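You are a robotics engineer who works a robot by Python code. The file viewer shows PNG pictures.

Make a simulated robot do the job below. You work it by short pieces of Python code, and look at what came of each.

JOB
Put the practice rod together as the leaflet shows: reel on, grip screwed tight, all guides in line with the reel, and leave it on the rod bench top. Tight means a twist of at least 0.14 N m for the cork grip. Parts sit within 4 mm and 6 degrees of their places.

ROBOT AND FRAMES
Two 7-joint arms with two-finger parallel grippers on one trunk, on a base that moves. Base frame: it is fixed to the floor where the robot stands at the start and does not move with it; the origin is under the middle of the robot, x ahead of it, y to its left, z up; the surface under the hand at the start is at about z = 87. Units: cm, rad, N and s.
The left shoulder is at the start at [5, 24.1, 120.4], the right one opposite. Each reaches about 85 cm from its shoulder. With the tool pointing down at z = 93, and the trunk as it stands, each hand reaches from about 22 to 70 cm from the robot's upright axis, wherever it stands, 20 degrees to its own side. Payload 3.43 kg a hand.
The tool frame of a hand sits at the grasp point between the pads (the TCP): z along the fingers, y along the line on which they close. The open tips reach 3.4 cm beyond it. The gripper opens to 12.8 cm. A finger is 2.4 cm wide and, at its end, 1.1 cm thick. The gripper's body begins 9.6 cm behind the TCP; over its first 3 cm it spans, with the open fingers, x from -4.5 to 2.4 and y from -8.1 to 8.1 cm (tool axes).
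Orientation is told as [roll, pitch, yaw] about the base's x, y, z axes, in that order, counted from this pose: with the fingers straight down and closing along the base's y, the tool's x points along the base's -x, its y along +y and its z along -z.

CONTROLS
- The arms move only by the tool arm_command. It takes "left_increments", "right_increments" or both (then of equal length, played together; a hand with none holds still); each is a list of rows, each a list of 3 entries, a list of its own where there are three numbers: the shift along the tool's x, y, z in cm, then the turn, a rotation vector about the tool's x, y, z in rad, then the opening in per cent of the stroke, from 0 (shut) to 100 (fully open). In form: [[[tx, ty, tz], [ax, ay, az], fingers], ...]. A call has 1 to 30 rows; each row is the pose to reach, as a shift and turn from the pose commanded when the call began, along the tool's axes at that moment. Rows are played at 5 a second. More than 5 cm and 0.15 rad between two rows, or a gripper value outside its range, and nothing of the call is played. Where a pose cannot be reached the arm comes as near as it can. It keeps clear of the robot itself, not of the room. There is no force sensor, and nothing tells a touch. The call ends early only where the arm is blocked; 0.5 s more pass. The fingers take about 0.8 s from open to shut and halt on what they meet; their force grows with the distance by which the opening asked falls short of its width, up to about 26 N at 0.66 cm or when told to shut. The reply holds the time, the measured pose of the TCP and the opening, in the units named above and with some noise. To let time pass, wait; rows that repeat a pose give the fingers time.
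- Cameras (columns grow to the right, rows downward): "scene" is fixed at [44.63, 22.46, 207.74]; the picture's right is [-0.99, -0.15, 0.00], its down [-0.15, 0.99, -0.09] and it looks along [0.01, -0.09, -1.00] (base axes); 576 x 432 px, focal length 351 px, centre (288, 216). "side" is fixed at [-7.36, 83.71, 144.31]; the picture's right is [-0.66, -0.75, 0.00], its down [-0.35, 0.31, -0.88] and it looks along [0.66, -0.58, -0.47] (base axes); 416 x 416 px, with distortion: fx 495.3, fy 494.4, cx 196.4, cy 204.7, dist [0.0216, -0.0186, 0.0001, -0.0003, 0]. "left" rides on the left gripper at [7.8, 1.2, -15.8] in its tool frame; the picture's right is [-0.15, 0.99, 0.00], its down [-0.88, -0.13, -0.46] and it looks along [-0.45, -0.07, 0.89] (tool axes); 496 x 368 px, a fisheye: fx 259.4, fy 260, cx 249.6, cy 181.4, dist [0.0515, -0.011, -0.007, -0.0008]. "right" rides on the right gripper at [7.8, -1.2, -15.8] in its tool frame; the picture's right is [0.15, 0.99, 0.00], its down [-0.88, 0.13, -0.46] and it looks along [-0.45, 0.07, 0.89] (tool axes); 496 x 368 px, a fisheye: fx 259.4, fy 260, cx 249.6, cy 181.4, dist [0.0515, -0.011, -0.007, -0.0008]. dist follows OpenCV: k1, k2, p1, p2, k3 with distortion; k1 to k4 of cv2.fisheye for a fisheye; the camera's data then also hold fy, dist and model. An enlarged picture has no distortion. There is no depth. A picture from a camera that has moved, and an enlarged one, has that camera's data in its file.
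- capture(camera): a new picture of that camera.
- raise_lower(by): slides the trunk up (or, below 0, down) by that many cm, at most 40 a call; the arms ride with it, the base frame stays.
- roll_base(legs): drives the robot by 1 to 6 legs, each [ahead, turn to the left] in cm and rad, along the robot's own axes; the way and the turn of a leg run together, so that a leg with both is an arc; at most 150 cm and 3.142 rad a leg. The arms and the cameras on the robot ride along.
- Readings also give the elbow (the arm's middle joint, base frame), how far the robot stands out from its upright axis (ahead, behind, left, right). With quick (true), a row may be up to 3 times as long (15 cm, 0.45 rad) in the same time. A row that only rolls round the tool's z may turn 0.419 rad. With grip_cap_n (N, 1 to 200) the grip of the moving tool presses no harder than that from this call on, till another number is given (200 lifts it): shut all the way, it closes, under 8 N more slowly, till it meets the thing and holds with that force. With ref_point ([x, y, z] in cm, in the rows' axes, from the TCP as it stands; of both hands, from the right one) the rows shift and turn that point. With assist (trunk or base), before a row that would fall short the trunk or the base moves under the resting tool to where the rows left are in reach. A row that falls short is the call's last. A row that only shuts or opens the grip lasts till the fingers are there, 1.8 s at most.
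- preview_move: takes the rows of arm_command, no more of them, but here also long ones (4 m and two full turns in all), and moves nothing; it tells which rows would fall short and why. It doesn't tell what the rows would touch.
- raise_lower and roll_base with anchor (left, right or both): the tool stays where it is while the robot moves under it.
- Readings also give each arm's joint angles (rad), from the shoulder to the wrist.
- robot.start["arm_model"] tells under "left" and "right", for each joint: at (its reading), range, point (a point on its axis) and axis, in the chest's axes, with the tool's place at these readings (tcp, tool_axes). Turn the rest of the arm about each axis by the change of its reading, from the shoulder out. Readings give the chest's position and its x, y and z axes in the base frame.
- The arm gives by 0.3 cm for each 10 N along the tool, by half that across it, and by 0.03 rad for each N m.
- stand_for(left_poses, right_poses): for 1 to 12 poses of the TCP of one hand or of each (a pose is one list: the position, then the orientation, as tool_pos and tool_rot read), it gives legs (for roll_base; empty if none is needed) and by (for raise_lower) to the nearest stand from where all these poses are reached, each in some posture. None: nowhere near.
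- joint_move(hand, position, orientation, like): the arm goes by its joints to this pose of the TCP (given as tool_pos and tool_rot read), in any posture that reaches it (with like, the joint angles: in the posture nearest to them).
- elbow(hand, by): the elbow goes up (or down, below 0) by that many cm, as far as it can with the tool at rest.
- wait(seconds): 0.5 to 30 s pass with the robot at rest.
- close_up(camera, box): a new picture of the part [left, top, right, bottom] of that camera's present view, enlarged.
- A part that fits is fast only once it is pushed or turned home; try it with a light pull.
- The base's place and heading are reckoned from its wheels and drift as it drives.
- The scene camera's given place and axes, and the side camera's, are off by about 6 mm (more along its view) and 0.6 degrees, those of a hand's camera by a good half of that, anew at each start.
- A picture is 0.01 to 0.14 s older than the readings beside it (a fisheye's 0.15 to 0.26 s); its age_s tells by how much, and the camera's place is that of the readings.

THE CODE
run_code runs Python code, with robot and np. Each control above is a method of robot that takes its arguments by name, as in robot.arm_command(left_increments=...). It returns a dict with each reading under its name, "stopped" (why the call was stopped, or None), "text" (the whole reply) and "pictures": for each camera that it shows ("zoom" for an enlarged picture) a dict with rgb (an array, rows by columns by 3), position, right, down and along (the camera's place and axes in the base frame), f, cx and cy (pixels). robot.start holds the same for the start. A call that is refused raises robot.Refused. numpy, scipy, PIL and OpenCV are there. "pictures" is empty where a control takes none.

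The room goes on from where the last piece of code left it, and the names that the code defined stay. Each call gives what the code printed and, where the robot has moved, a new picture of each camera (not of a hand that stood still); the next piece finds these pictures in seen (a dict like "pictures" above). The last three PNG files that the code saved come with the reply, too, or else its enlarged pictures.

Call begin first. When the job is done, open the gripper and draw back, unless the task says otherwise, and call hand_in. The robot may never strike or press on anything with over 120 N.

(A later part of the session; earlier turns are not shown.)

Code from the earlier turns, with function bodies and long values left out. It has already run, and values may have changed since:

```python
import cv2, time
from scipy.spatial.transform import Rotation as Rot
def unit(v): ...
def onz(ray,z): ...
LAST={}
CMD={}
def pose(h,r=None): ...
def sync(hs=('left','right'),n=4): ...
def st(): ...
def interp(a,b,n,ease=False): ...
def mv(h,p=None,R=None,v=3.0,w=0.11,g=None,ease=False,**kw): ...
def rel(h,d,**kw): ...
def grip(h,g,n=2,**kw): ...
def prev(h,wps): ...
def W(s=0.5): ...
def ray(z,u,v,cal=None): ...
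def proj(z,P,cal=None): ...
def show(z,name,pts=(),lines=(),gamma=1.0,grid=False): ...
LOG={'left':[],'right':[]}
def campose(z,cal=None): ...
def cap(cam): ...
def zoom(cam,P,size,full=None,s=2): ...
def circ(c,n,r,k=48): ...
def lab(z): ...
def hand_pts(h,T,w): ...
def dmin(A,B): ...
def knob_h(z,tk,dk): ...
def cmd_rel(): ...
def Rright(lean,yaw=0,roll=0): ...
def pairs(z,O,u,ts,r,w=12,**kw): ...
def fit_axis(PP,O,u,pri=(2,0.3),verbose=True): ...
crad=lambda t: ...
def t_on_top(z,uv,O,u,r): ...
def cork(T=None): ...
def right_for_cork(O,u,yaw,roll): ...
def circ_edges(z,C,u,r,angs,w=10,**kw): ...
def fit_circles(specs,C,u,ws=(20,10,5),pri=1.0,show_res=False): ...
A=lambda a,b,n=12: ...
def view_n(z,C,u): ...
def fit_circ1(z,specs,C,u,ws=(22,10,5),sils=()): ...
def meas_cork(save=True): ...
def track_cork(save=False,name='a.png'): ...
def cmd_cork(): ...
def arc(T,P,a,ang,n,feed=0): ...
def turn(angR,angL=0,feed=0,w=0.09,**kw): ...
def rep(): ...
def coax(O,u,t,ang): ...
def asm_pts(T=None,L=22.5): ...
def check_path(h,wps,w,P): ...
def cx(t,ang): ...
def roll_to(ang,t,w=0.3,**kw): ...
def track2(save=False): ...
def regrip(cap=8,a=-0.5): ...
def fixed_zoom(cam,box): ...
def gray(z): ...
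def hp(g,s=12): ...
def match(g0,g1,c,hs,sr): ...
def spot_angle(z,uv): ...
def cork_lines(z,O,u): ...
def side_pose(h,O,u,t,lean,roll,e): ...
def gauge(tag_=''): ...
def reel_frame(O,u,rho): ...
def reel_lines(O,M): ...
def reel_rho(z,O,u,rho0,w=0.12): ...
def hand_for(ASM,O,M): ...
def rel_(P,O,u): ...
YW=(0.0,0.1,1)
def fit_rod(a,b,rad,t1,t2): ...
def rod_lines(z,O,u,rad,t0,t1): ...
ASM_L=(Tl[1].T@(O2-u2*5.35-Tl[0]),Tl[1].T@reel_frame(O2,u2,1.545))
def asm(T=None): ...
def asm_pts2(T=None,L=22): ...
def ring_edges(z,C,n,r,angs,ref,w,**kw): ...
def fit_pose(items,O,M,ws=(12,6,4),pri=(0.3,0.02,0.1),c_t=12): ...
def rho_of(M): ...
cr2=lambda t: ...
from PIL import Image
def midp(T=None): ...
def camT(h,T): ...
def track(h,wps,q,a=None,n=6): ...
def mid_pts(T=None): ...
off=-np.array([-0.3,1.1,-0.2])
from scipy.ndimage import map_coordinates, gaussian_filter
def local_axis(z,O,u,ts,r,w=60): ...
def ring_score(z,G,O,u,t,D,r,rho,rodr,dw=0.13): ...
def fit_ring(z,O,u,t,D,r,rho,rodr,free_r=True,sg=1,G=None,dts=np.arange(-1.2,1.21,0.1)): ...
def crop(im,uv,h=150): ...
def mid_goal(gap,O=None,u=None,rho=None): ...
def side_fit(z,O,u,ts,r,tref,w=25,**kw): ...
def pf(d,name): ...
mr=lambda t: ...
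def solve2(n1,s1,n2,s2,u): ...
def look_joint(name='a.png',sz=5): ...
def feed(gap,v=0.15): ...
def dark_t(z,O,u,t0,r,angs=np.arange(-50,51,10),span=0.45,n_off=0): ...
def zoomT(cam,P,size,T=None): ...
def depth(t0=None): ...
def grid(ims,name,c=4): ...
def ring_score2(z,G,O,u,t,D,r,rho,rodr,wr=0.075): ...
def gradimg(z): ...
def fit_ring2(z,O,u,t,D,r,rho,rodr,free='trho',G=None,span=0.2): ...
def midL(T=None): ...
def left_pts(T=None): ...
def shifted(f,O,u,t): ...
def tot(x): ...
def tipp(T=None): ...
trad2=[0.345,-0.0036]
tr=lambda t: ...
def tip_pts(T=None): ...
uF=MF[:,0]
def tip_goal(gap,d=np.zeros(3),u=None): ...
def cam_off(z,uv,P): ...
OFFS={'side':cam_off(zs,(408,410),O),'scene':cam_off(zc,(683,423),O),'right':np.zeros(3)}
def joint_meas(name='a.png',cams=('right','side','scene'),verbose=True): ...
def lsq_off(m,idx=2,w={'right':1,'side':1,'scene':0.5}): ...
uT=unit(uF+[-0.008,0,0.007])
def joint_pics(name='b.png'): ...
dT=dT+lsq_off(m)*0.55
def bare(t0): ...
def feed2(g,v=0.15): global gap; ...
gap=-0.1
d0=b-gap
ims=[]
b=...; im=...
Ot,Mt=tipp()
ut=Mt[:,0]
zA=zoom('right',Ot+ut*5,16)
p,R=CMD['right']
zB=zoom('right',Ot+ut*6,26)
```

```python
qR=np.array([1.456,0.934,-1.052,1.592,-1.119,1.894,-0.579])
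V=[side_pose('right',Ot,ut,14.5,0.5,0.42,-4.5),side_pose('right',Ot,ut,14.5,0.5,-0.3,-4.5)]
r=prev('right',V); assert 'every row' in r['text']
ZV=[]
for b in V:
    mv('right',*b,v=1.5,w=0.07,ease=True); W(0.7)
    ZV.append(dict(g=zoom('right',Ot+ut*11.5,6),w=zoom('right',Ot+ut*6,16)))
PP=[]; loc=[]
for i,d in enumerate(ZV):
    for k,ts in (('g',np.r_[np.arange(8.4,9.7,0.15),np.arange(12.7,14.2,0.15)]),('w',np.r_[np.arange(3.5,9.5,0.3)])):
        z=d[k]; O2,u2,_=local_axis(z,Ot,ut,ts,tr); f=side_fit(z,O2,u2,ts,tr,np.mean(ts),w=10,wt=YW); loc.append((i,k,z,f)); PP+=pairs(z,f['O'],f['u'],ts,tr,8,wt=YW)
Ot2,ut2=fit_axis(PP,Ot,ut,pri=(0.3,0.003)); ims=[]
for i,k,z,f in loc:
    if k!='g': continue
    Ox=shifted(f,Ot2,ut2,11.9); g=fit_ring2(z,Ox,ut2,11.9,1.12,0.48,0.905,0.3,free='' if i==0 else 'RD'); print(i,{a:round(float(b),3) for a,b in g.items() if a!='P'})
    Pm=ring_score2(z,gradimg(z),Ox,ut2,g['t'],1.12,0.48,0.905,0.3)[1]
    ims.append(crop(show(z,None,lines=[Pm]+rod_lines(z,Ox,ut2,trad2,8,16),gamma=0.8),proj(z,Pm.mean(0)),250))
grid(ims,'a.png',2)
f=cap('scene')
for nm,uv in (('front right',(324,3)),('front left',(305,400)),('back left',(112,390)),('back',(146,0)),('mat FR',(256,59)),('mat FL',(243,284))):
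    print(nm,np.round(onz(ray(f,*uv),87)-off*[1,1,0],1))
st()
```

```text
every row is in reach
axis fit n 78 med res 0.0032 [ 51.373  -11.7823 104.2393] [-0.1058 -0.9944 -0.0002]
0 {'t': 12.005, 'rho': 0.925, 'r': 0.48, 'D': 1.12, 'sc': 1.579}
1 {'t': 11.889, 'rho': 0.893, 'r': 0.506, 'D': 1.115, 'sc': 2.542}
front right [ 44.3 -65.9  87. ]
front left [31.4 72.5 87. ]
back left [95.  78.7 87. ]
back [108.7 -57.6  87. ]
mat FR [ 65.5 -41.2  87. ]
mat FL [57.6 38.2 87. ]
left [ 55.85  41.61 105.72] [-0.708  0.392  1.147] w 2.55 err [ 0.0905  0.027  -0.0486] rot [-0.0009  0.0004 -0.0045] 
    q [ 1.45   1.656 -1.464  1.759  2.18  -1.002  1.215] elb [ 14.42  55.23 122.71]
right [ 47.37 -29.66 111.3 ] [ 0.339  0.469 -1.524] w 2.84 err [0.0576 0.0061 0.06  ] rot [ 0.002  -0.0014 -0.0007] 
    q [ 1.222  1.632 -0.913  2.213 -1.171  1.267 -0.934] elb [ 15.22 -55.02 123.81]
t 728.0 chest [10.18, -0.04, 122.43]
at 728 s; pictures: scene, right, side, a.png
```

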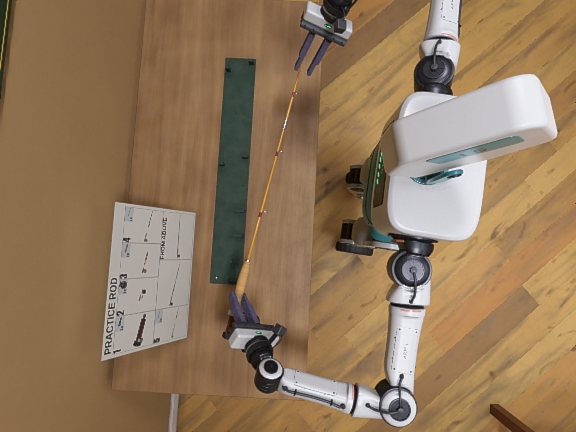

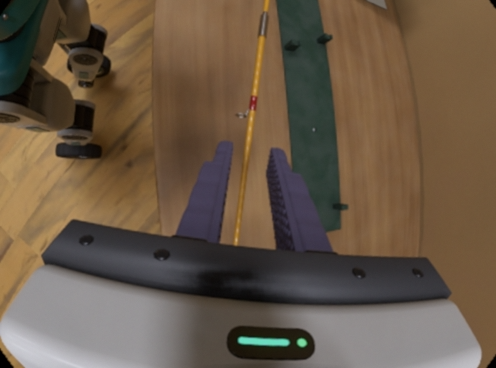

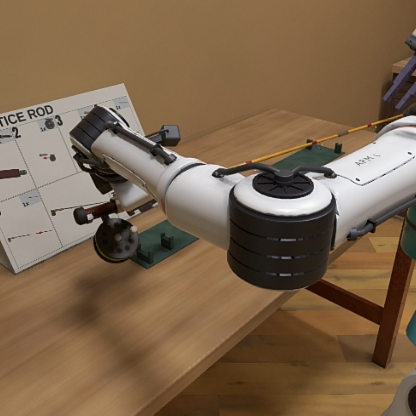

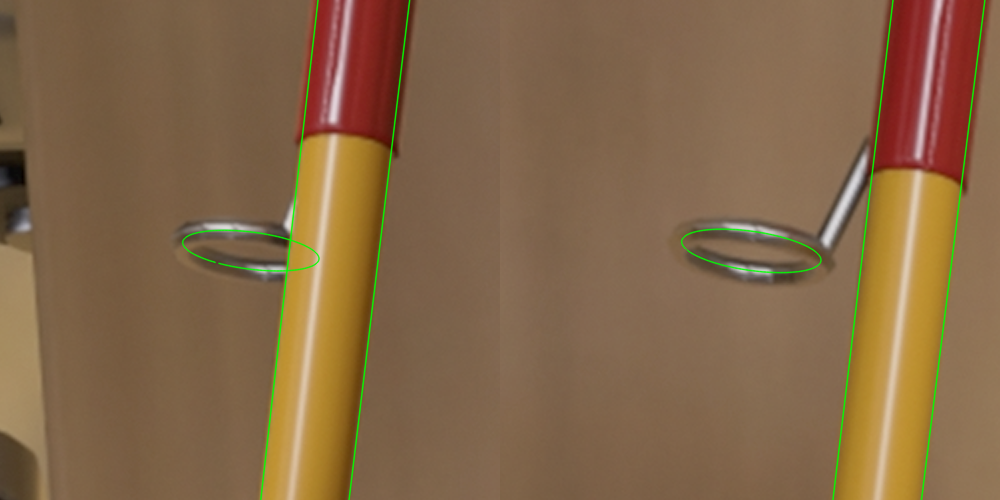

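```python
mv('right',np.array([50,-30,120.]),Rright(0.5,0.05,-0.1),v=2.0,w=0.08,ease=True)
ul=unit([0.098,-0.995,0])
def lay(z,rho=1.59,O=(48.8,56.3)): return hand_for(ASM_L,[O[0],O[1],z],reel_frame(0,ul,rho))
qL=np.array([1.45,1.656,-1.464,1.759,2.18,-1.002,1.215]); q=qL; a=CMD['left']
def rod_all(T): 
    O,M=asm(T); return np.vstack([asm_pts2(T,112.3)])
PR=hand_pts('right',CMD['right'],3)
for b in [lay(100),lay(91),lay(88.5)]:
    q,e,m_=track('left',[b],q,a); print(np.round(b[0],1),np.round(q,2),e,m_,'clr',round(min(dmin(PR,rod_all(T_)) for T_ in interp(a,b,8)),1)); a=b
T=lay(88.47); print('finger min z',hand_pts('left',T,2.55)[:,2].min(), 'open',hand_pts('left',T,4.5)[:,2].min())
O,M=asm(T); print('tip end',O+M[:,0]*112.2)
r=prev('left',[lay(100),lay(91),lay(88.5),(lay(88.5)[0]-lay(88.5)[1][:,2]*12,lay(88.5)[1])])
print([round(float(crad(t)),2) for t in (6,7,8,9,10.8,13,15,16,17,19,21)])
```

```text
[ 49.9  46.8 102.2] [ 1.24  1.48 -1.19  1.44  2.04 -1.63  1.66] 0.0 0.38 clr 11.9
[49.9 46.8 93.2] [ 0.81  1.43 -0.97  1.4   2.   -1.44  1.55] 0.0 0.42 clr 17.8
[49.9 46.8 90.7] [ 0.7   1.4  -0.9   1.37  1.98 -1.41  1.52] 0.0 0.57 clr 25.8
finger min z 86.93971917617911 open 86.89585779652734
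tip end [ 59.7976 -55.3597  88.47  ]
every row is in reach
[1.27, 1.32, 1.37, 1.4, 1.37, 1.25, 1.01, 0.82, 0.82, 0.82, 0.82]
at 730 s; pictures: scene, right, side
```

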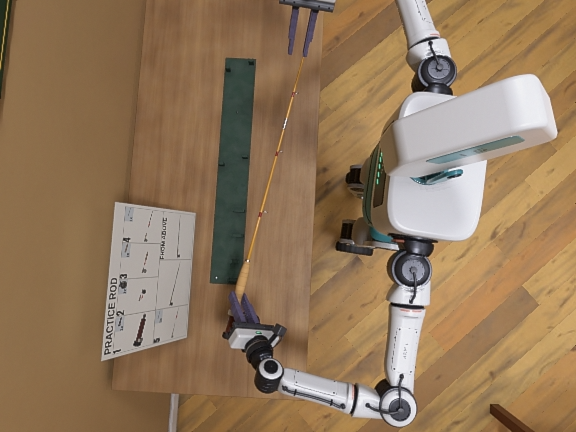

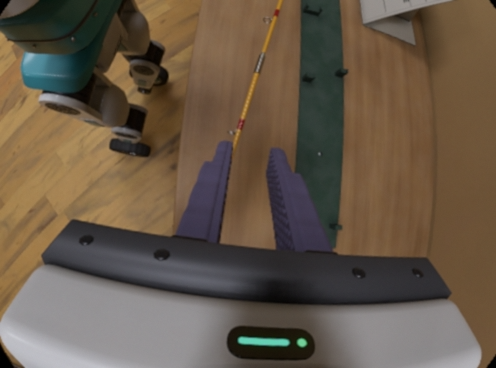

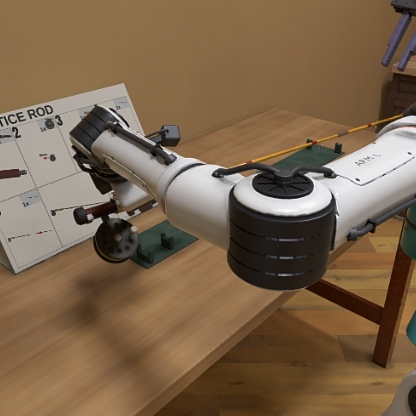

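```python
mv('left',*lay(100),v=1.0,w=0.035,ease=True)
mv('left',*lay(91),v=1.0,ease=True); W(0.8); st()
O,M=asm(CMD['left'])
zs=zoom('side',O+M[:,0]*6+M[:,1]*2,30); show(zs,'a.png',gamma=0.8)
zl=zoom('left',O+M[:,0]*16,22); show(zl,'b.png',gamma=0.8,lines=[[O+M[:,0]*10,O+M[:,0]*28]])
```

```text
left [49.84 46.66 93.11] [0.052 0.5   1.696] w 2.55 err [-0.0313 -0.1055 -0.0746] rot [-0.0009  0.0005  0.0052] 
    q [ 1.241  1.452 -1.477  1.405  2.084 -1.379  1.524] elb [ 20.56  54.68 120.84]
right [ 50.07 -30.01 120.01] [ 0.12   0.496 -1.466] w 2.84 err [ 0.07 -0.01  0.01] rot [-0.0007 -0.0055 -0.0026] 
    q [ 1.445  1.21  -0.799  1.772 -1.079  1.847 -0.892] elb [ 27.24 -52.6  122.53]
t 741.0 chest [10.18, -0.04, 122.43]
at 741 s; pictures: scene, left, side, a.png, b.png
```

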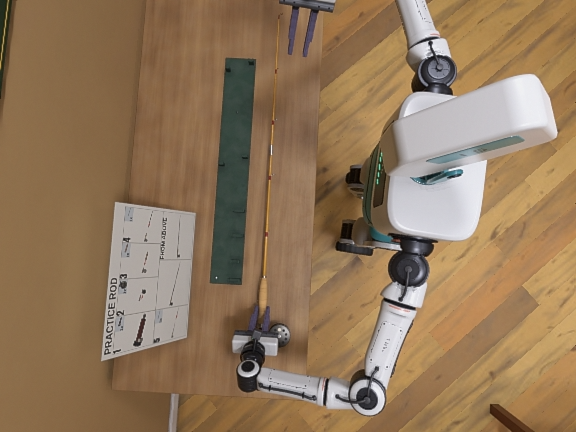

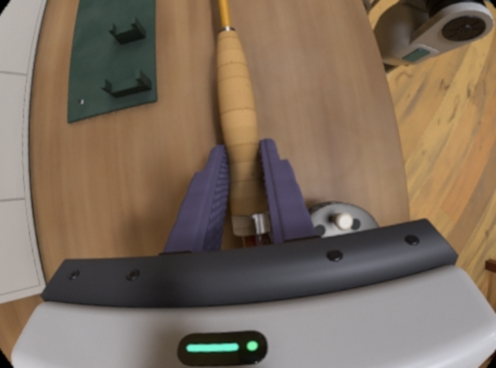

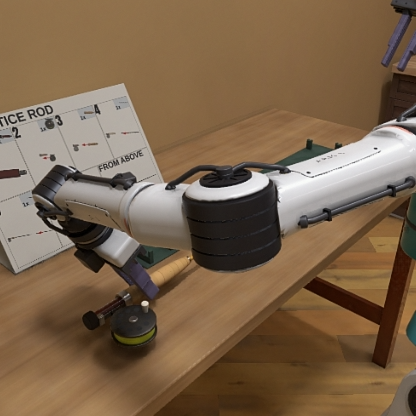

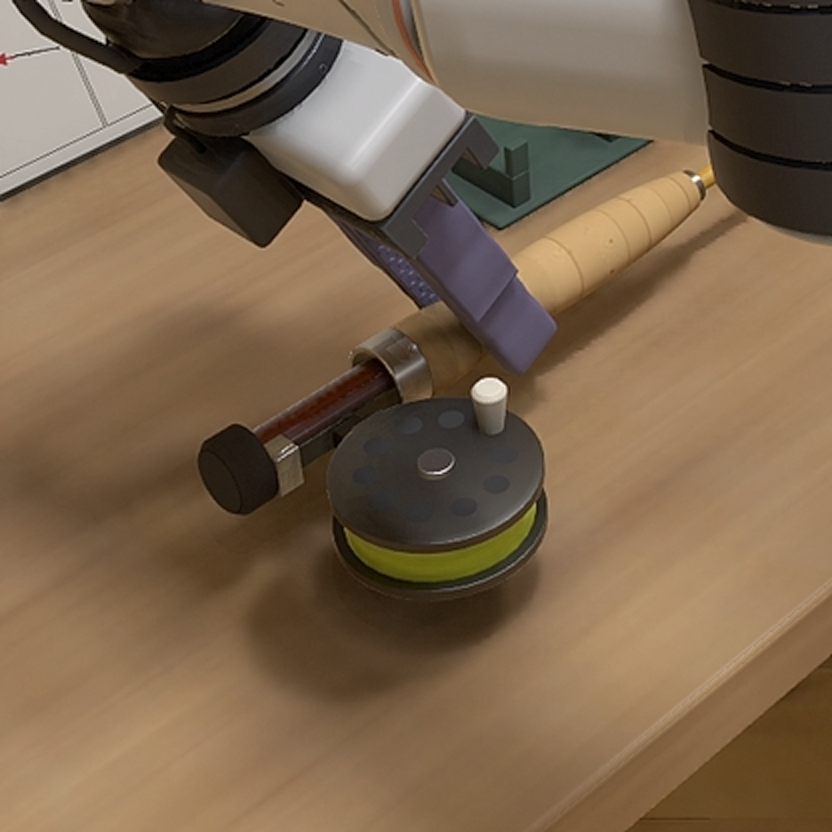

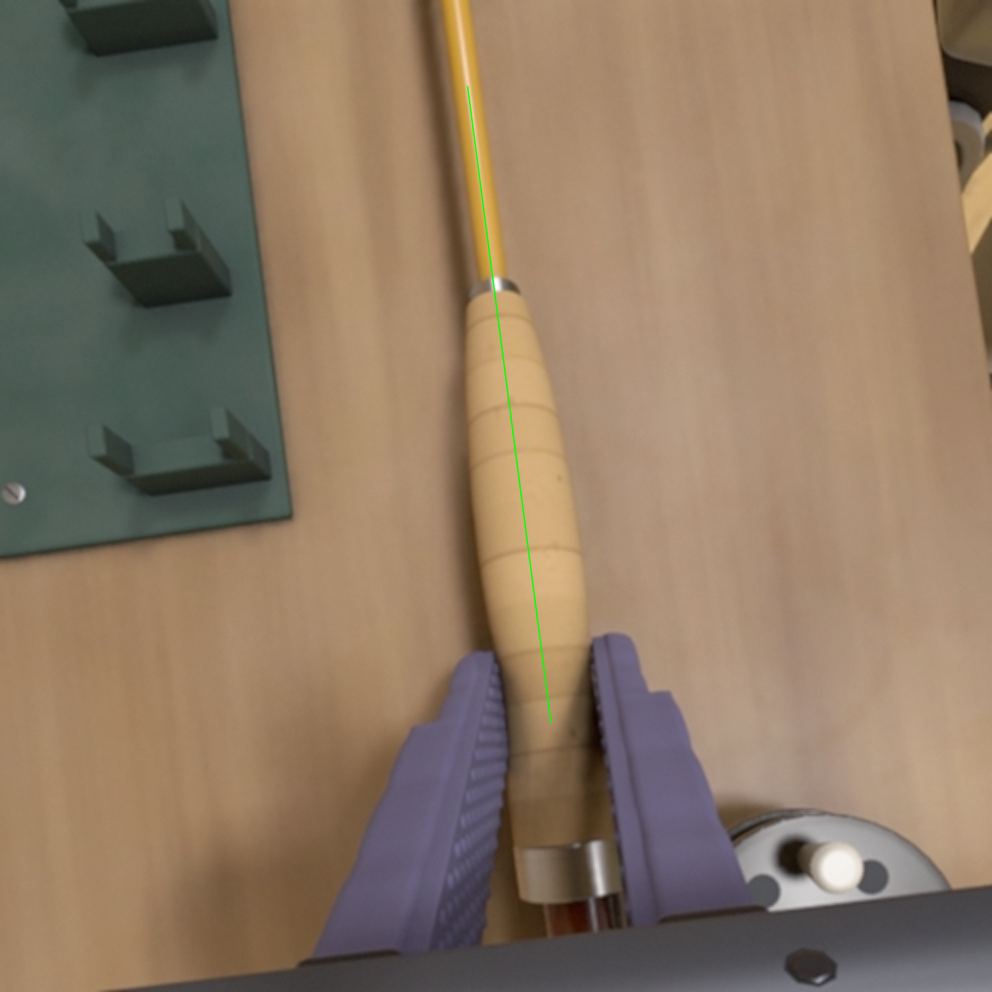

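```python
ims=[]
for zz in (89.3,88.72):
    mv('left',*lay(zz),v=0.3,ease=True,log=False); W(0.7)
    p,R=pose('left'); print(zz,'err',np.round(p-CMD['left'][0],2),np.round(Rot.from_matrix(R@CMD['left'][1].T).as_rotvec(),4))
    zs=fixed_zoom('side',[75,265,185,375]); ims.append(show(zs,None,gamma=0.75))
Image.fromarray(np.hstack(ims)).save('a.png')
O,M=asm(CMD['left']); zr=zoom('right',O+M[:,0]*70,30); show(zr,'b.png',gamma=0.8,lines=[[O+M[:,0]*55,O+M[:,0]*90]])
```

```text
89.3 err [-0.01 -0.08 -0.  ] [-0.0009  0.0005  0.0032]
88.72 err [-0.01 -0.06 -0.08] [-0.0009  0.0005  0.0032]
at 746 s; pictures: scene, left, side, a.png, b.png
```

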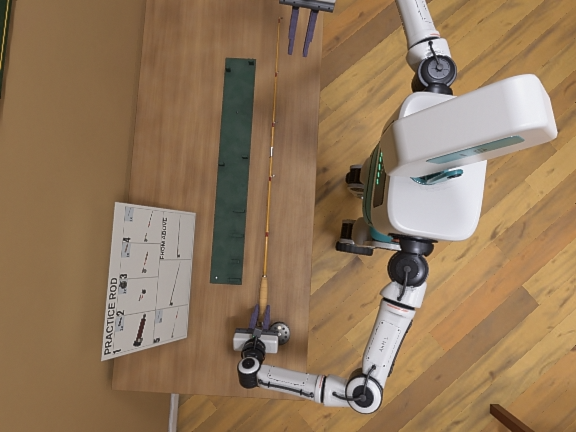

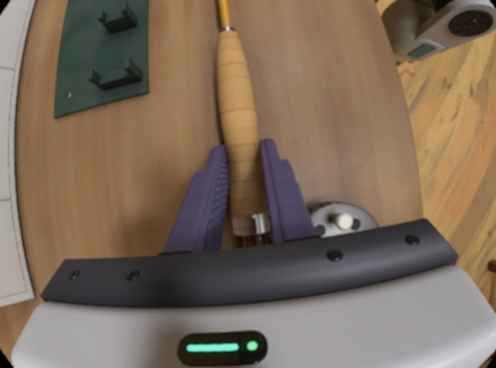

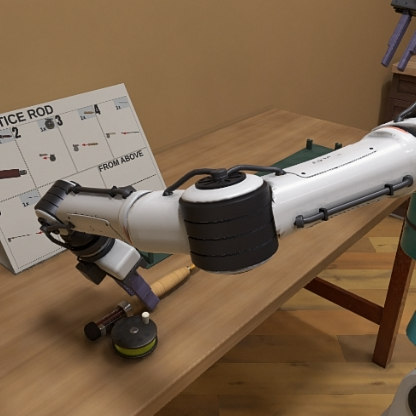

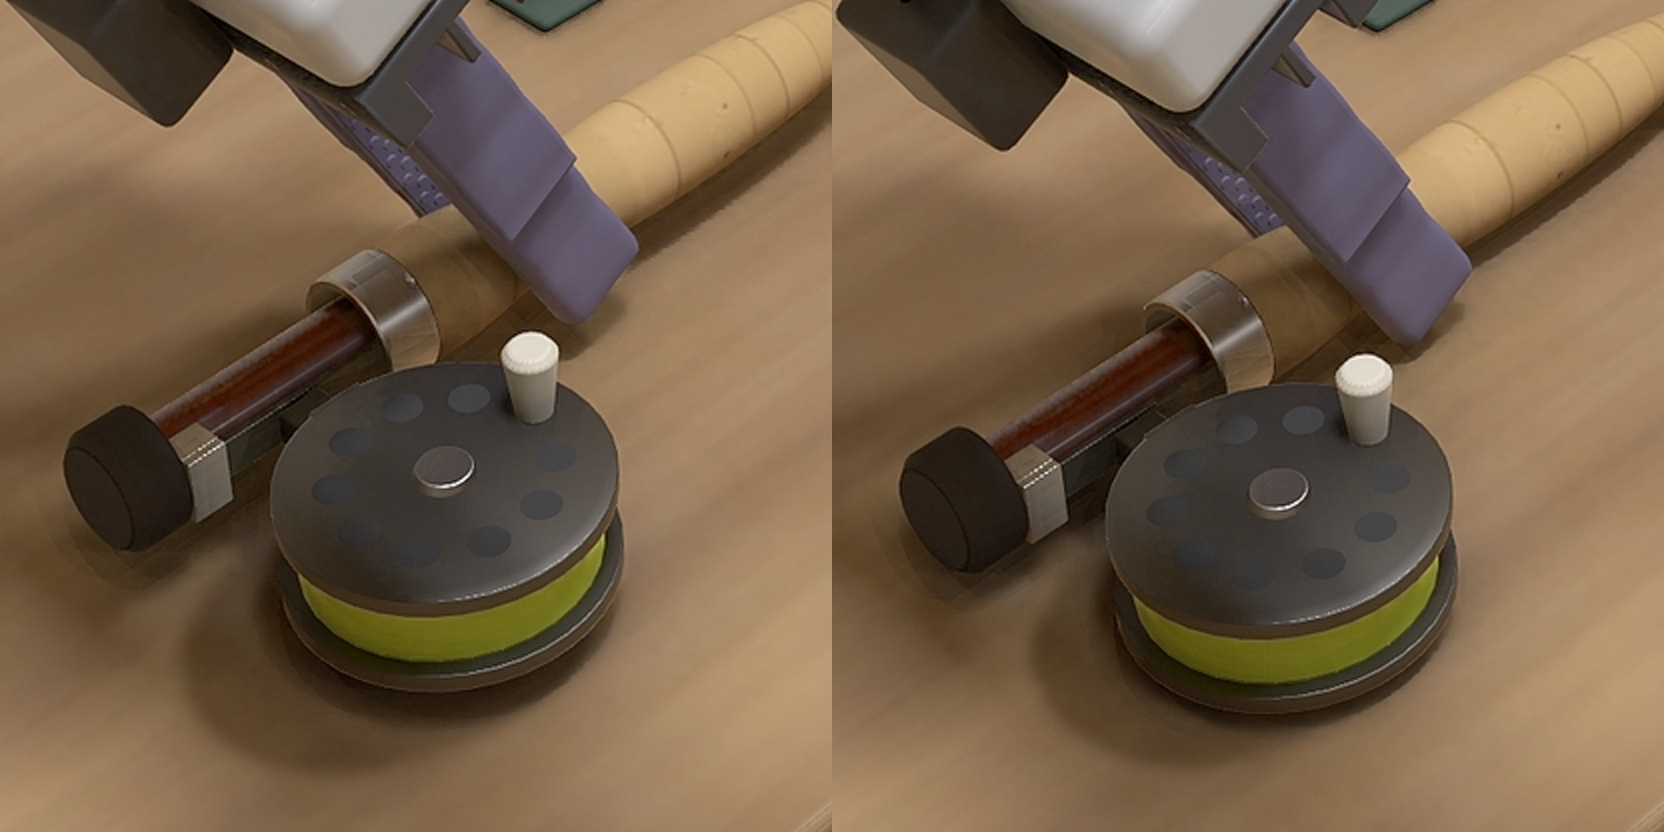

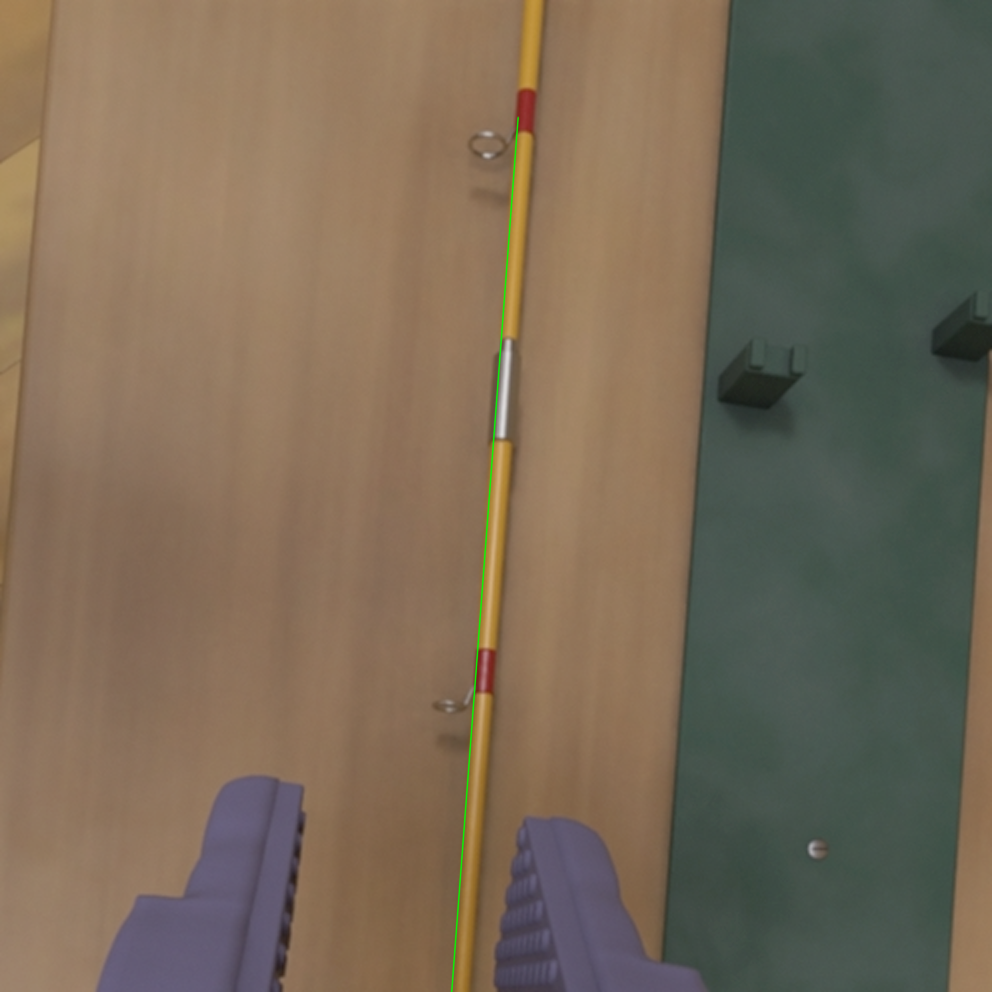

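```python
mv('left',*lay(88.6),v=0.1,log=False); W(0.5)
ims=[show(fixed_zoom('side',[75,265,185,375]),None,gamma=0.75)]
for c in (3,1):
    grip('left',0,n=5,grip_cap_n=c,log=False); W(0.6)
    ims.append(show(fixed_zoom('side',[75,265,185,375]),None,gamma=0.75)); print(c,LAST['left_grip_width'])
grip('left',24,n=3,log=False); W(0.6)
grip('left',36,n=3,grip_cap_n=200,log=False); W(0.6)
ims.append(show(fixed_zoom('side',[75,265,185,375]),None,gamma=0.75)); st()
grid([cv2.resize(i,(620,620),interpolation=cv2.INTER_AREA) for i in ims],'a.png',2)
```

```text
3 2.58
1 2.59
left [49.9  46.72 90.76] [0.052 0.502 1.694] w 4.61 err [ 0.0287 -0.0455 -0.0246] rot [-0.0029  0.0003  0.0032] 
    q [ 1.194  1.428 -1.492  1.374  2.096 -1.33   1.484] elb [ 21.23  54.55 120.27]
right [ 50.06 -30.03 120.01] [ 0.12   0.496 -1.466] w 2.84 err [ 0.06 -0.03  0.01] rot [-0.0007 -0.0055 -0.0026] 
    q [ 1.445  1.21  -0.799  1.772 -1.079  1.847 -0.892] elb [ 27.28 -52.46 122.38]
t 754.3 chest [10.17, -0.05, 122.43]
at 754 s; pictures: scene, left, side, a.png
```

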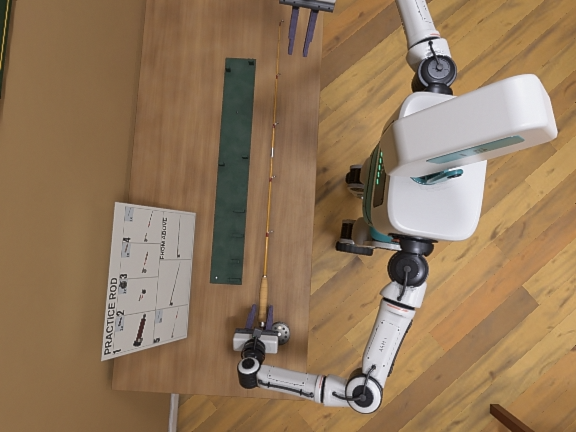

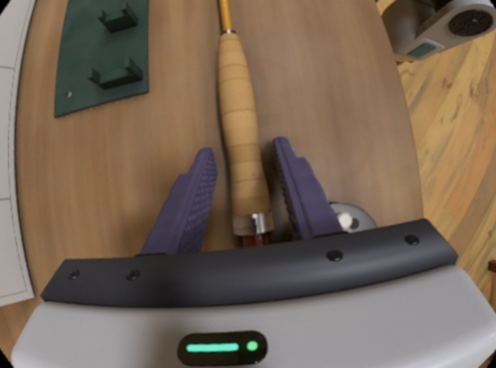

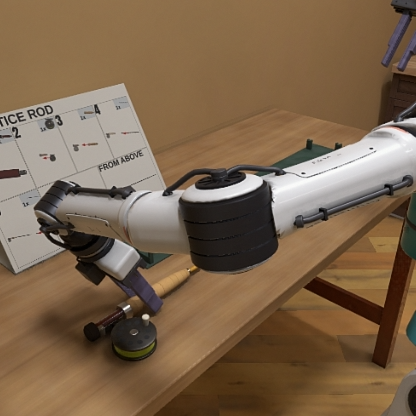

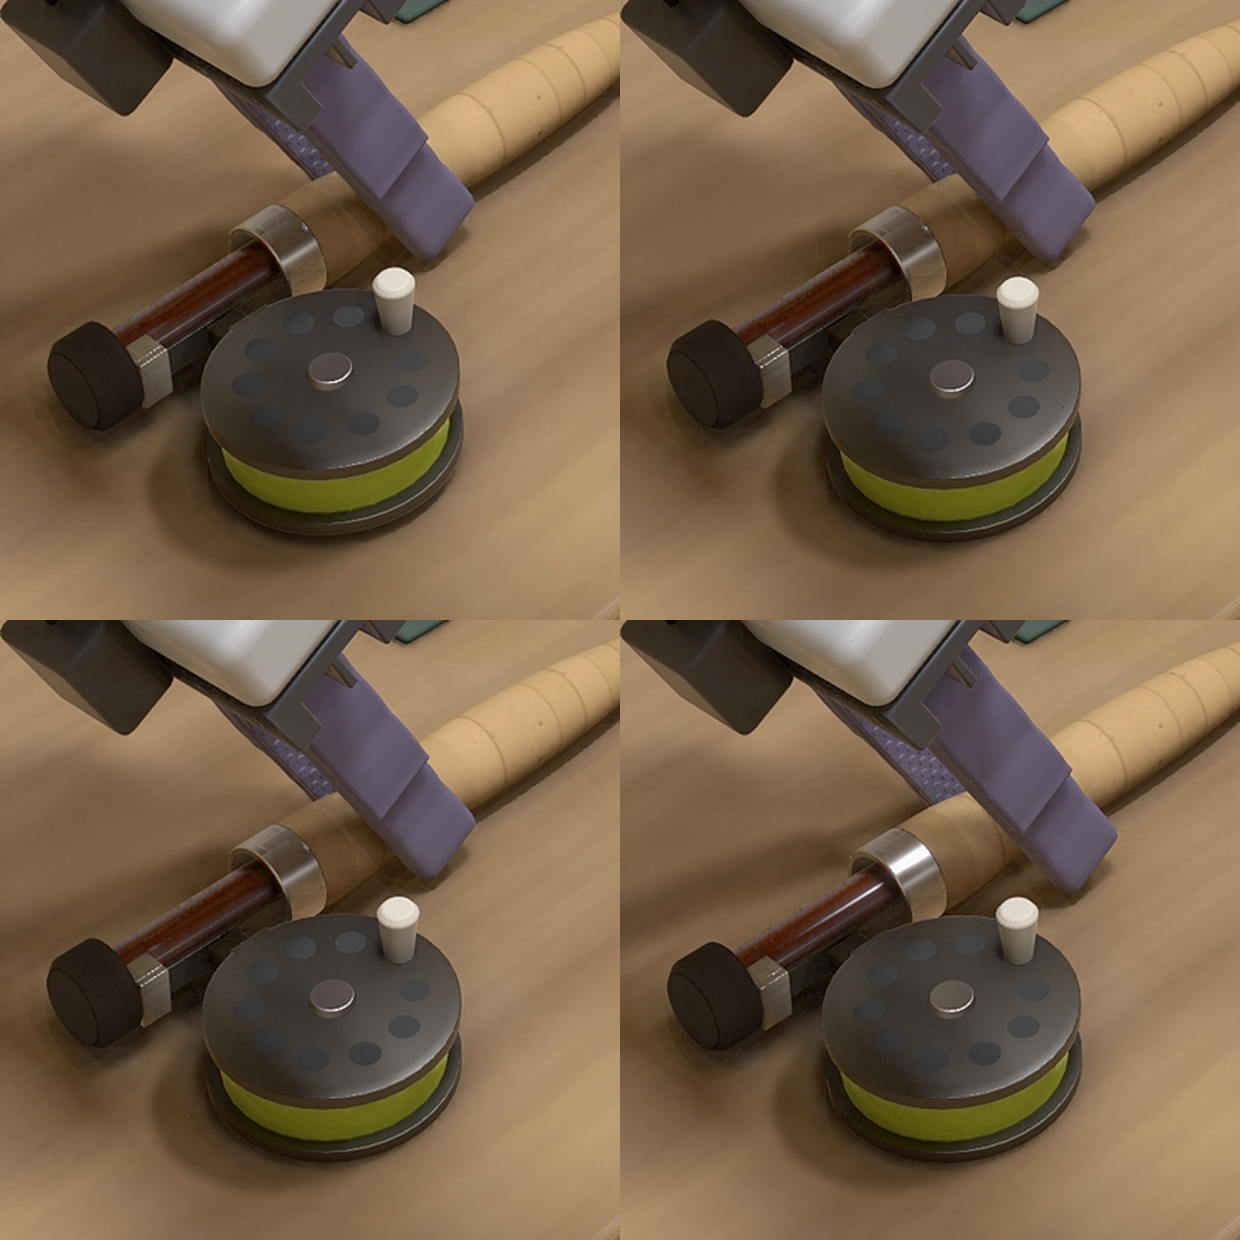

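```python
rel('left',[0,0,4],v=0.6,ease=True); rel('left',[-2,3,14],v=2.0,ease=True); W(0.8); st()
Ol,Ml=asm(lay(88.47,1.545))
z=fixed_zoom('scene',[130,0,400,400]); show(z,'a.png')
zl=zoom('left',Ol+Ml[:,0]*9+Ml[:,1]*3,28); show(zl,'b.png',gamma=0.8)
```

```text
left [ 47.87  49.75 108.72] [0.052 0.502 1.694] w 4.61 err [-0.0013 -0.0155 -0.0646] rot [-0.0029  0.0003  0.0032] 
    q [ 1.443  1.508 -1.206  1.37   2.033 -1.836  1.667] elb [ 19.17  54.77 122.83]
right [ 50.06 -30.03 120.01] [ 0.12   0.496 -1.466] w 2.84 err [ 0.06 -0.03  0.01] rot [-0.0007 -0.0055 -0.0026] 
    q [ 1.445  1.21  -0.799  1.772 -1.079  1.847 -0.892] elb [ 27.28 -52.46 122.38]
t 760.5 chest [10.17, -0.05, 122.43]
at 760 s; pictures: scene, left, side, a.png, b.png
```

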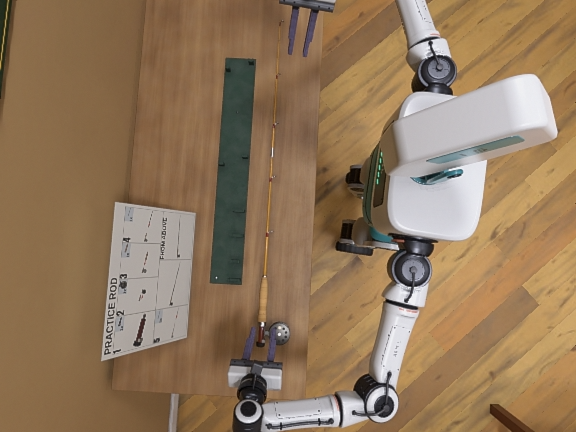

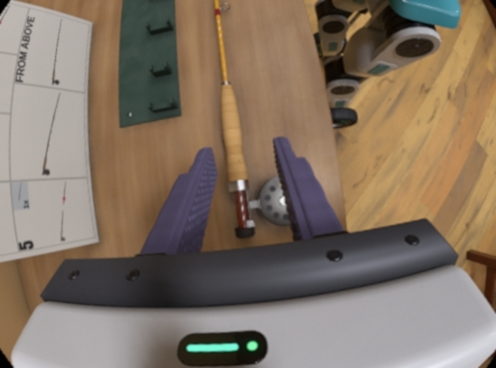

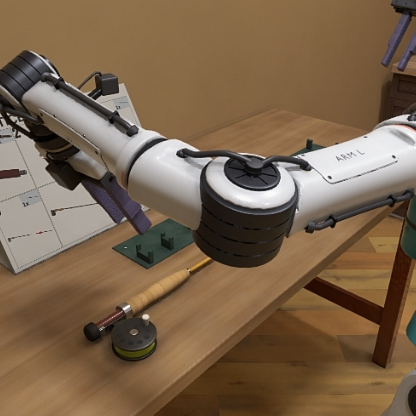

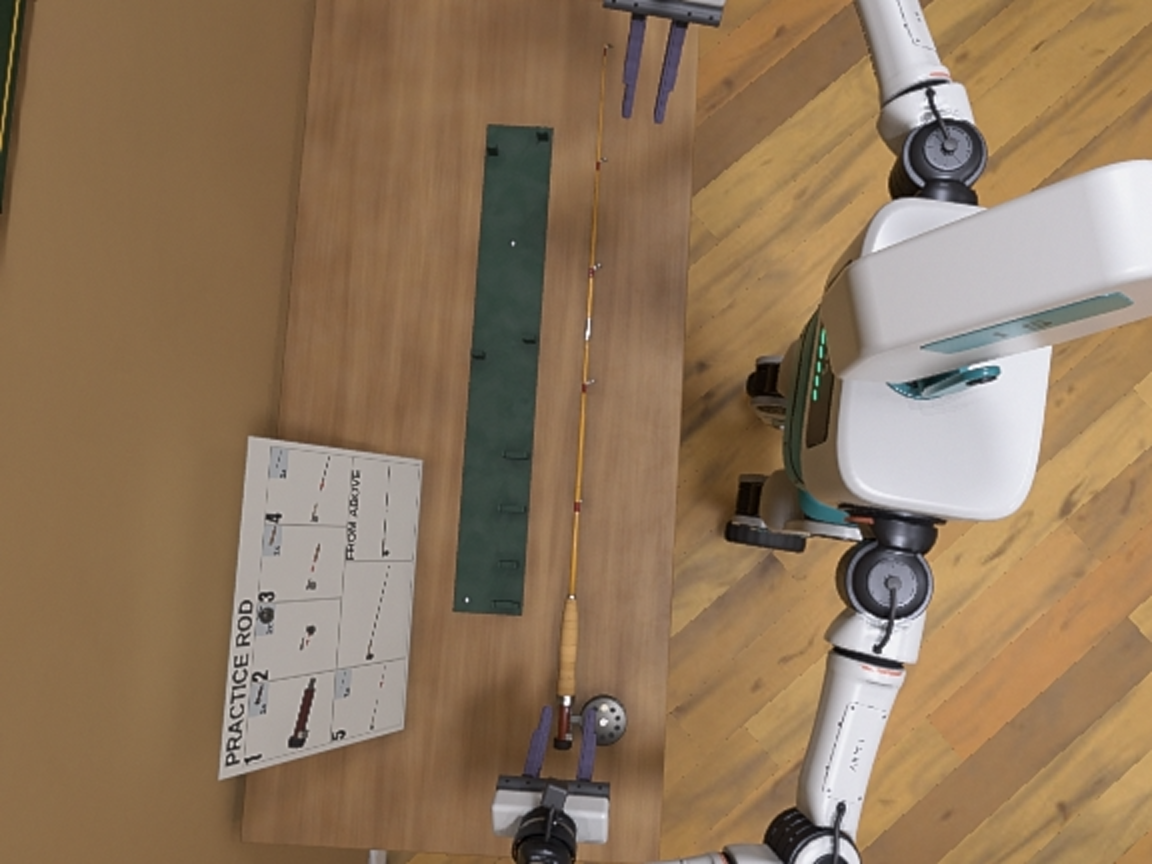

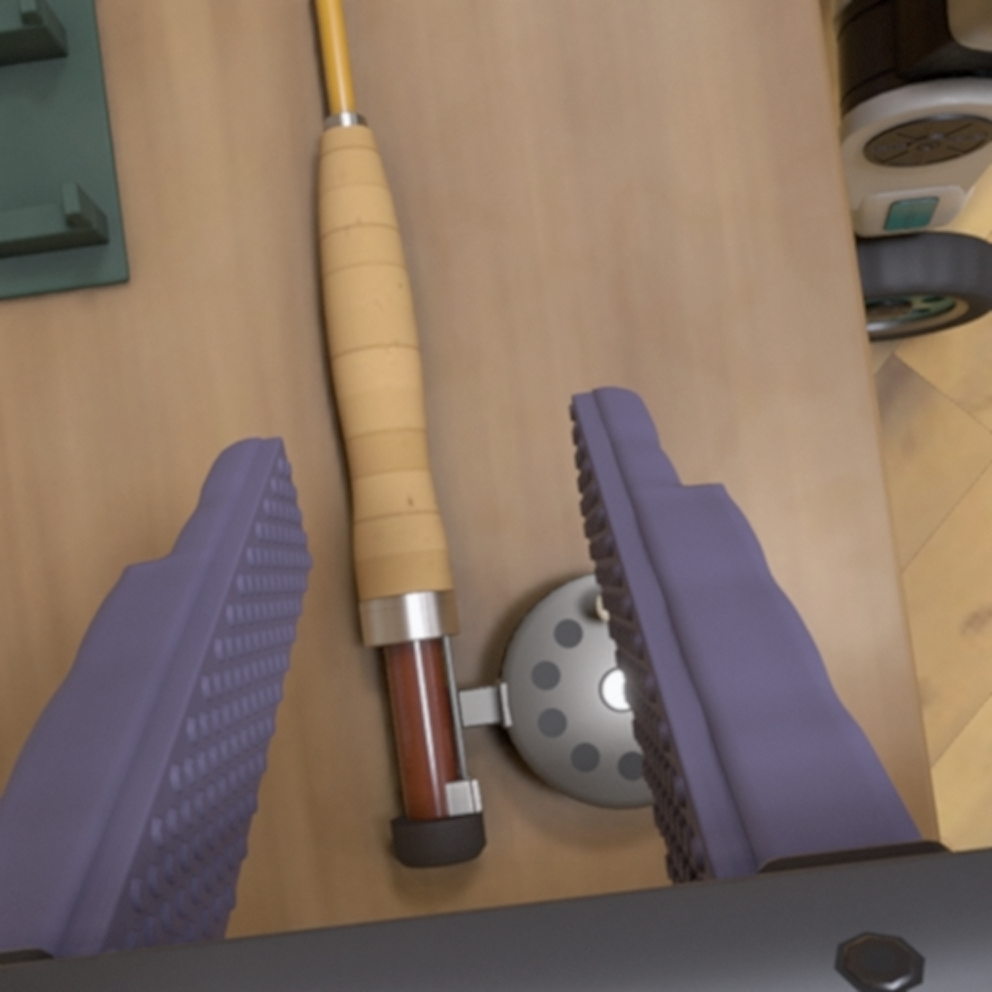

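```python
grip('left',100,n=3); grip('right',100,n=3)
print(LAST['trunk travel left (down, up)'])
up=min(14,LAST['trunk travel left (down, up)'][1]-1)
r=robot.raise_lower(by=float(up)); print(r['stopped'],r['left_tool_pos'],r['right_tool_pos'])
robot.wait(seconds=1.0)
f=cap('side'); Image.fromarray(np.asarray(f['rgb'])).resize((832,832),Image.LANCZOS).save('a.png')
ul_=Ml[:,0]; ZF=[]
for t in (18.9+18.15,18.9+37.2,63.1+11.9,63.1+30):
    ZF.append(zoom('side',Ol+ul_*t+OFFS['side']*0.6,7))
grid([cv2.resize(show(z,None,gamma=0.8),(500,500),interpolation=cv2.INTER_AREA) for z in ZF],'b.png',4)
```

```text
[-39.6, 0.5]
None [47.93, 49.65, 108.25] [49.82, -29.98, 119.62]
at 766 s; pictures: scene, right, left, side, a.png, b.png
```

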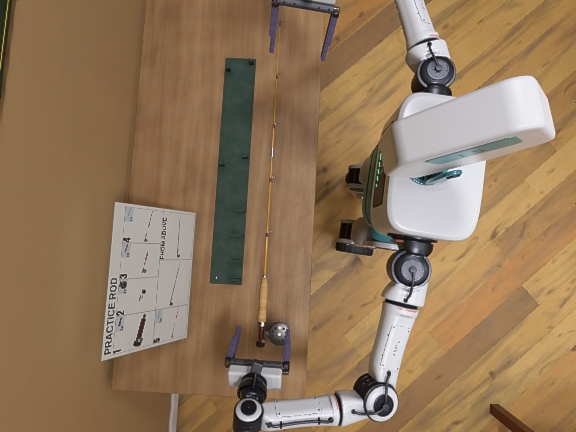

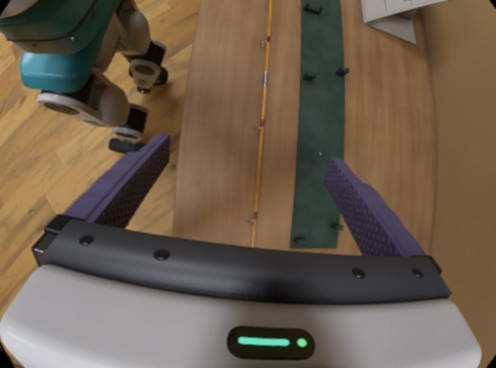

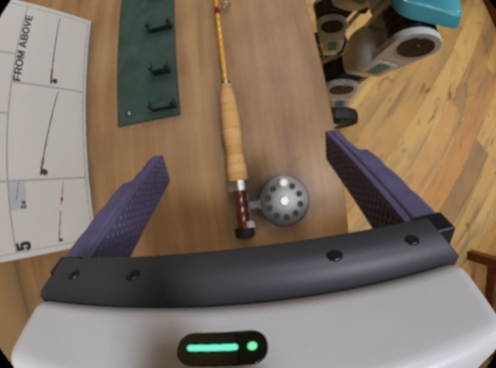

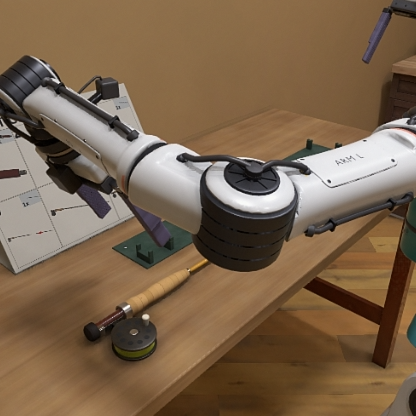

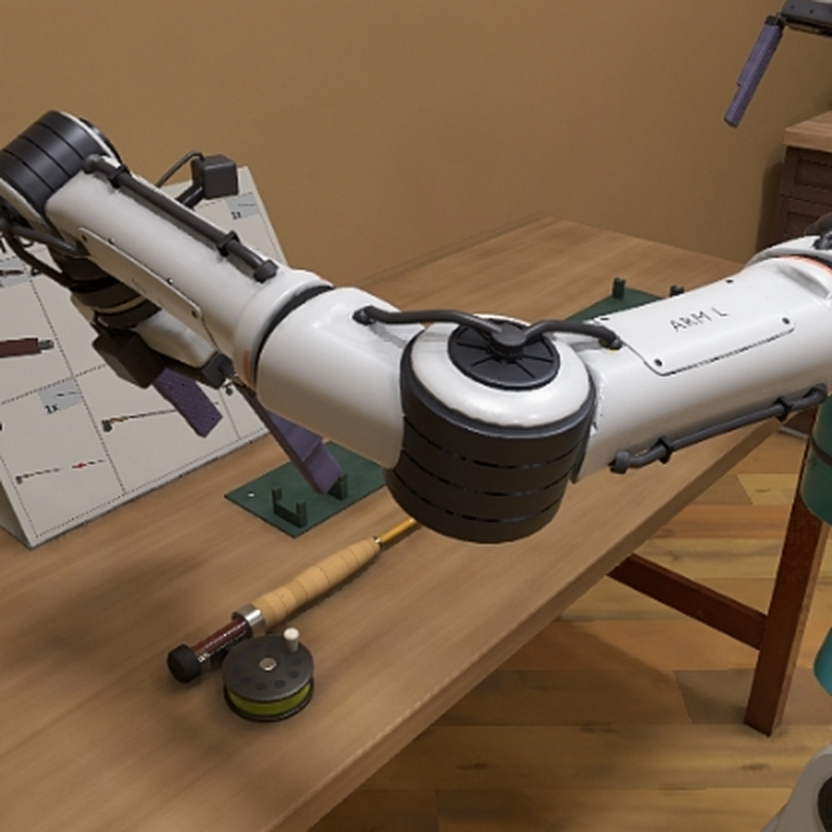

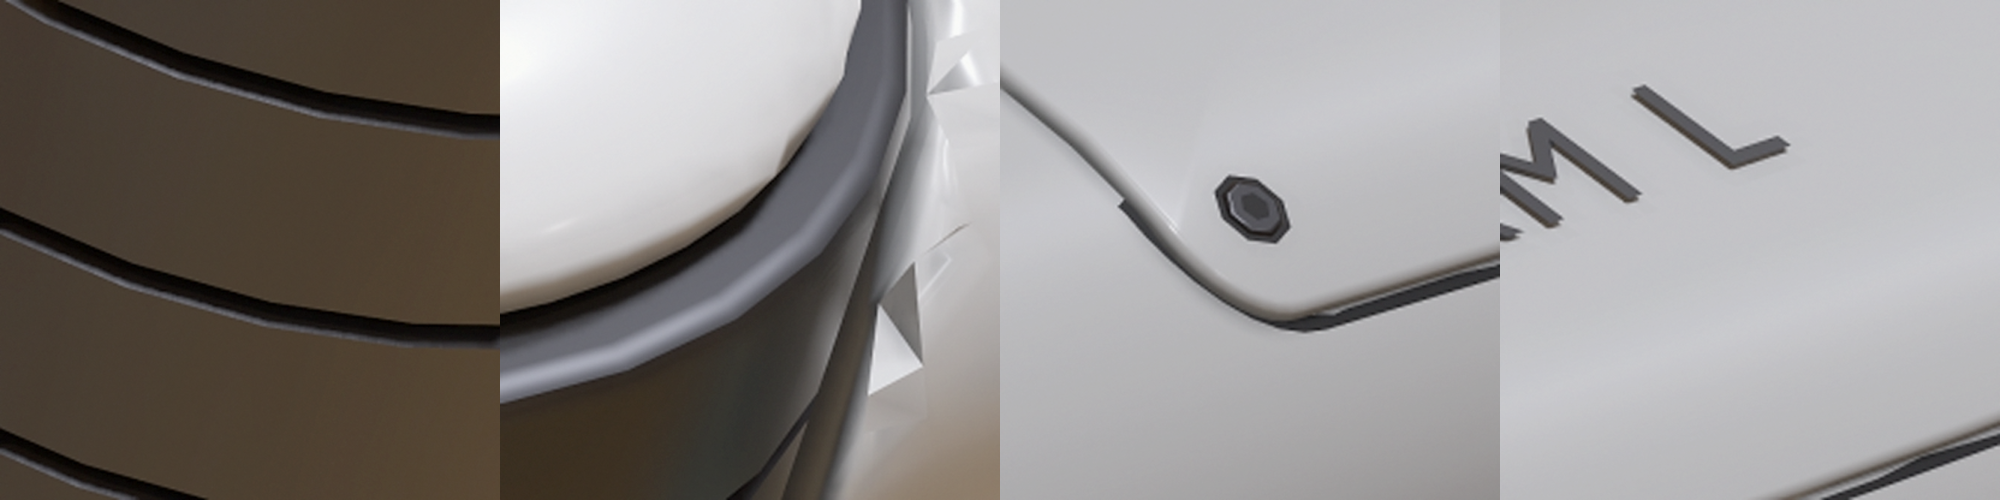

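```python
W(0.5); sync(['left','right'],3); LOG['left'].clear(); LOG['right'].clear()
grip('right',30,n=3)
qR=np.array(LAST['right_joint angles'])
V=[side_pose('right',Ol,ul_,80,0.45,-0.3,-14),side_pose('right',Ol,ul_,72,0.45,-0.8,-9),side_pose('right',Ol,ul_,60,0.45,-0.8,-9)]
q=qR;a=CMD['right']
for b in V:
    q,e,m_=track('right',[b],q,a); print(np.round(b[0],1),np.round(q,2),e,m_, round(hand_pts('right',b,4)[:,2].min(),1)); a=b
check_path('right',V,4,rod_all(lay(88.47,1.545)))
r=prev('right',V); print(LAST['stands out'])
```

```text
[ 52.8 -31.3 103.4] [ 1.18  1.46 -1.09  1.96 -1.26  1.24 -1.28] 0.0 0.38 99.0
[ 48.4 -21.5  96.2] [ 0.59  1.59 -1.12  2.47 -2.51  0.41 -0.52] 0.002 0.05 91.4
[47.2 -9.6 96.2] [-0.09  0.42 -0.31  2.51 -2.64  1.34 -1.19] 1.291 0.0 91.4
clearance [11.7, 7.3, 7.3]
right hand would fall short: row 3 (row 3: joint 4 at its end (1 is at the shoulder); short by 8.1 cm and 0.0 rad; the last pose is in reach with the trunk moved by -25.0 cm; with assist the robot looks for a place from which the rows are in reach)
[46.0, 28.0, 65.9, 59.4]
at 769 s; pictures: scene, right, side
```

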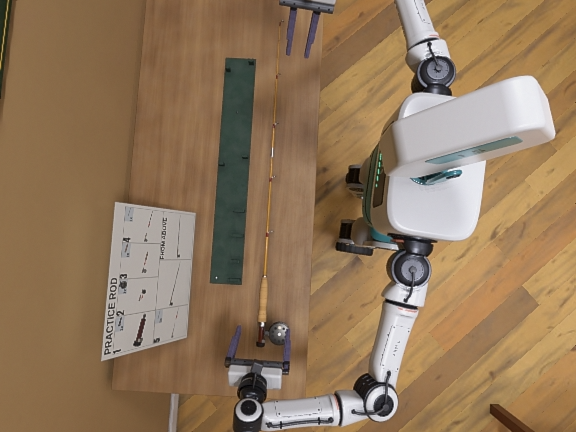

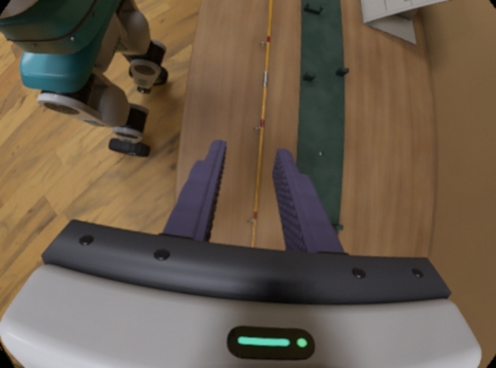

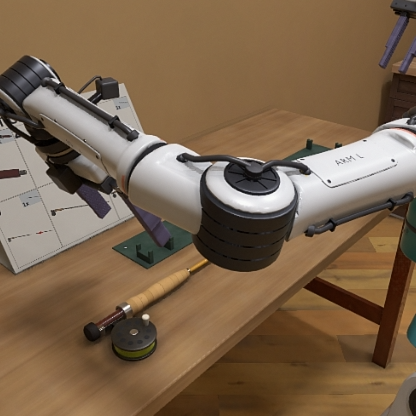

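```python
V=[side_pose('right',Ol,ul_,78,0.5,-0.3,-14),side_pose('right',Ol,ul_,75,0.6,-0.65,-9)]
q=qR;a=CMD['right']
for b in V:
    q,e,m_=track('right',[b],q,a); print(np.round(b[0],1),np.round(q,2),e,m_, round(hand_pts('right',b,4)[:,2].min(),1)); a=b
r=prev('right',V); assert 'every row' in r['text'] and m_>0.1
for b in V: mv('right',*b,v=2.0,w=0.07,ease=True)
W(0.8); ims=[]
for nm,O0,t,D,r_,rf,ts in (('mid g2',Ol+ul_*18.9,37.2,1.16,0.63,mr,np.r_[np.arange(33.5,34.8,0.15),np.arange(38.2,40,0.15)]),('tip g1',Ol+ul_*63.15,11.9,1.12,0.49,tr,np.r_[np.arange(8.4,9.7,0.15),np.arange(12.7,14.2,0.15)])):
    z=zoom('right',O0+ul_*t,8)
    if z is None: continue
    O2,u2,_=local_axis(z,O0,ul_,ts,rf); f=side_fit(z,O2,u2,ts,rf,t,w=10,wt=YW); Ox=shifted(f,O0,ul_,t)
    g=fit_ring2(z,Ox,ul_,t,D,r_,1.55,0.3,free=''); print(nm,{a:round(float(b),3) for a,b in g.items() if a!='P'})
    ims.append(crop(show(z,None,lines=[g['P']],gamma=0.8),proj(z,g['P'].mean(0)),250))
grid(ims,'a.png',2)
```

```text
[ 52.8 -30.1 103.1] [ 1.14  1.44 -1.08  1.96 -1.22  1.2  -1.3 ] 0.0 0.39 98.7
[ 50.7 -25.9  96.6] [ 0.42  1.62 -0.81  2.19 -1.2   0.46 -1.67] 0.0 0.33 91.9
every row is in reach
mid g2 {'t': 37.531, 'rho': 1.671, 'r': 0.63, 'D': 1.16, 'sc': 1.441}
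tip g1 {'t': 12.087, 'rho': 1.614, 'r': 0.49, 'D': 1.12, 'sc': 1.64}
at 775 s; pictures: scene, right, side, a.png
```

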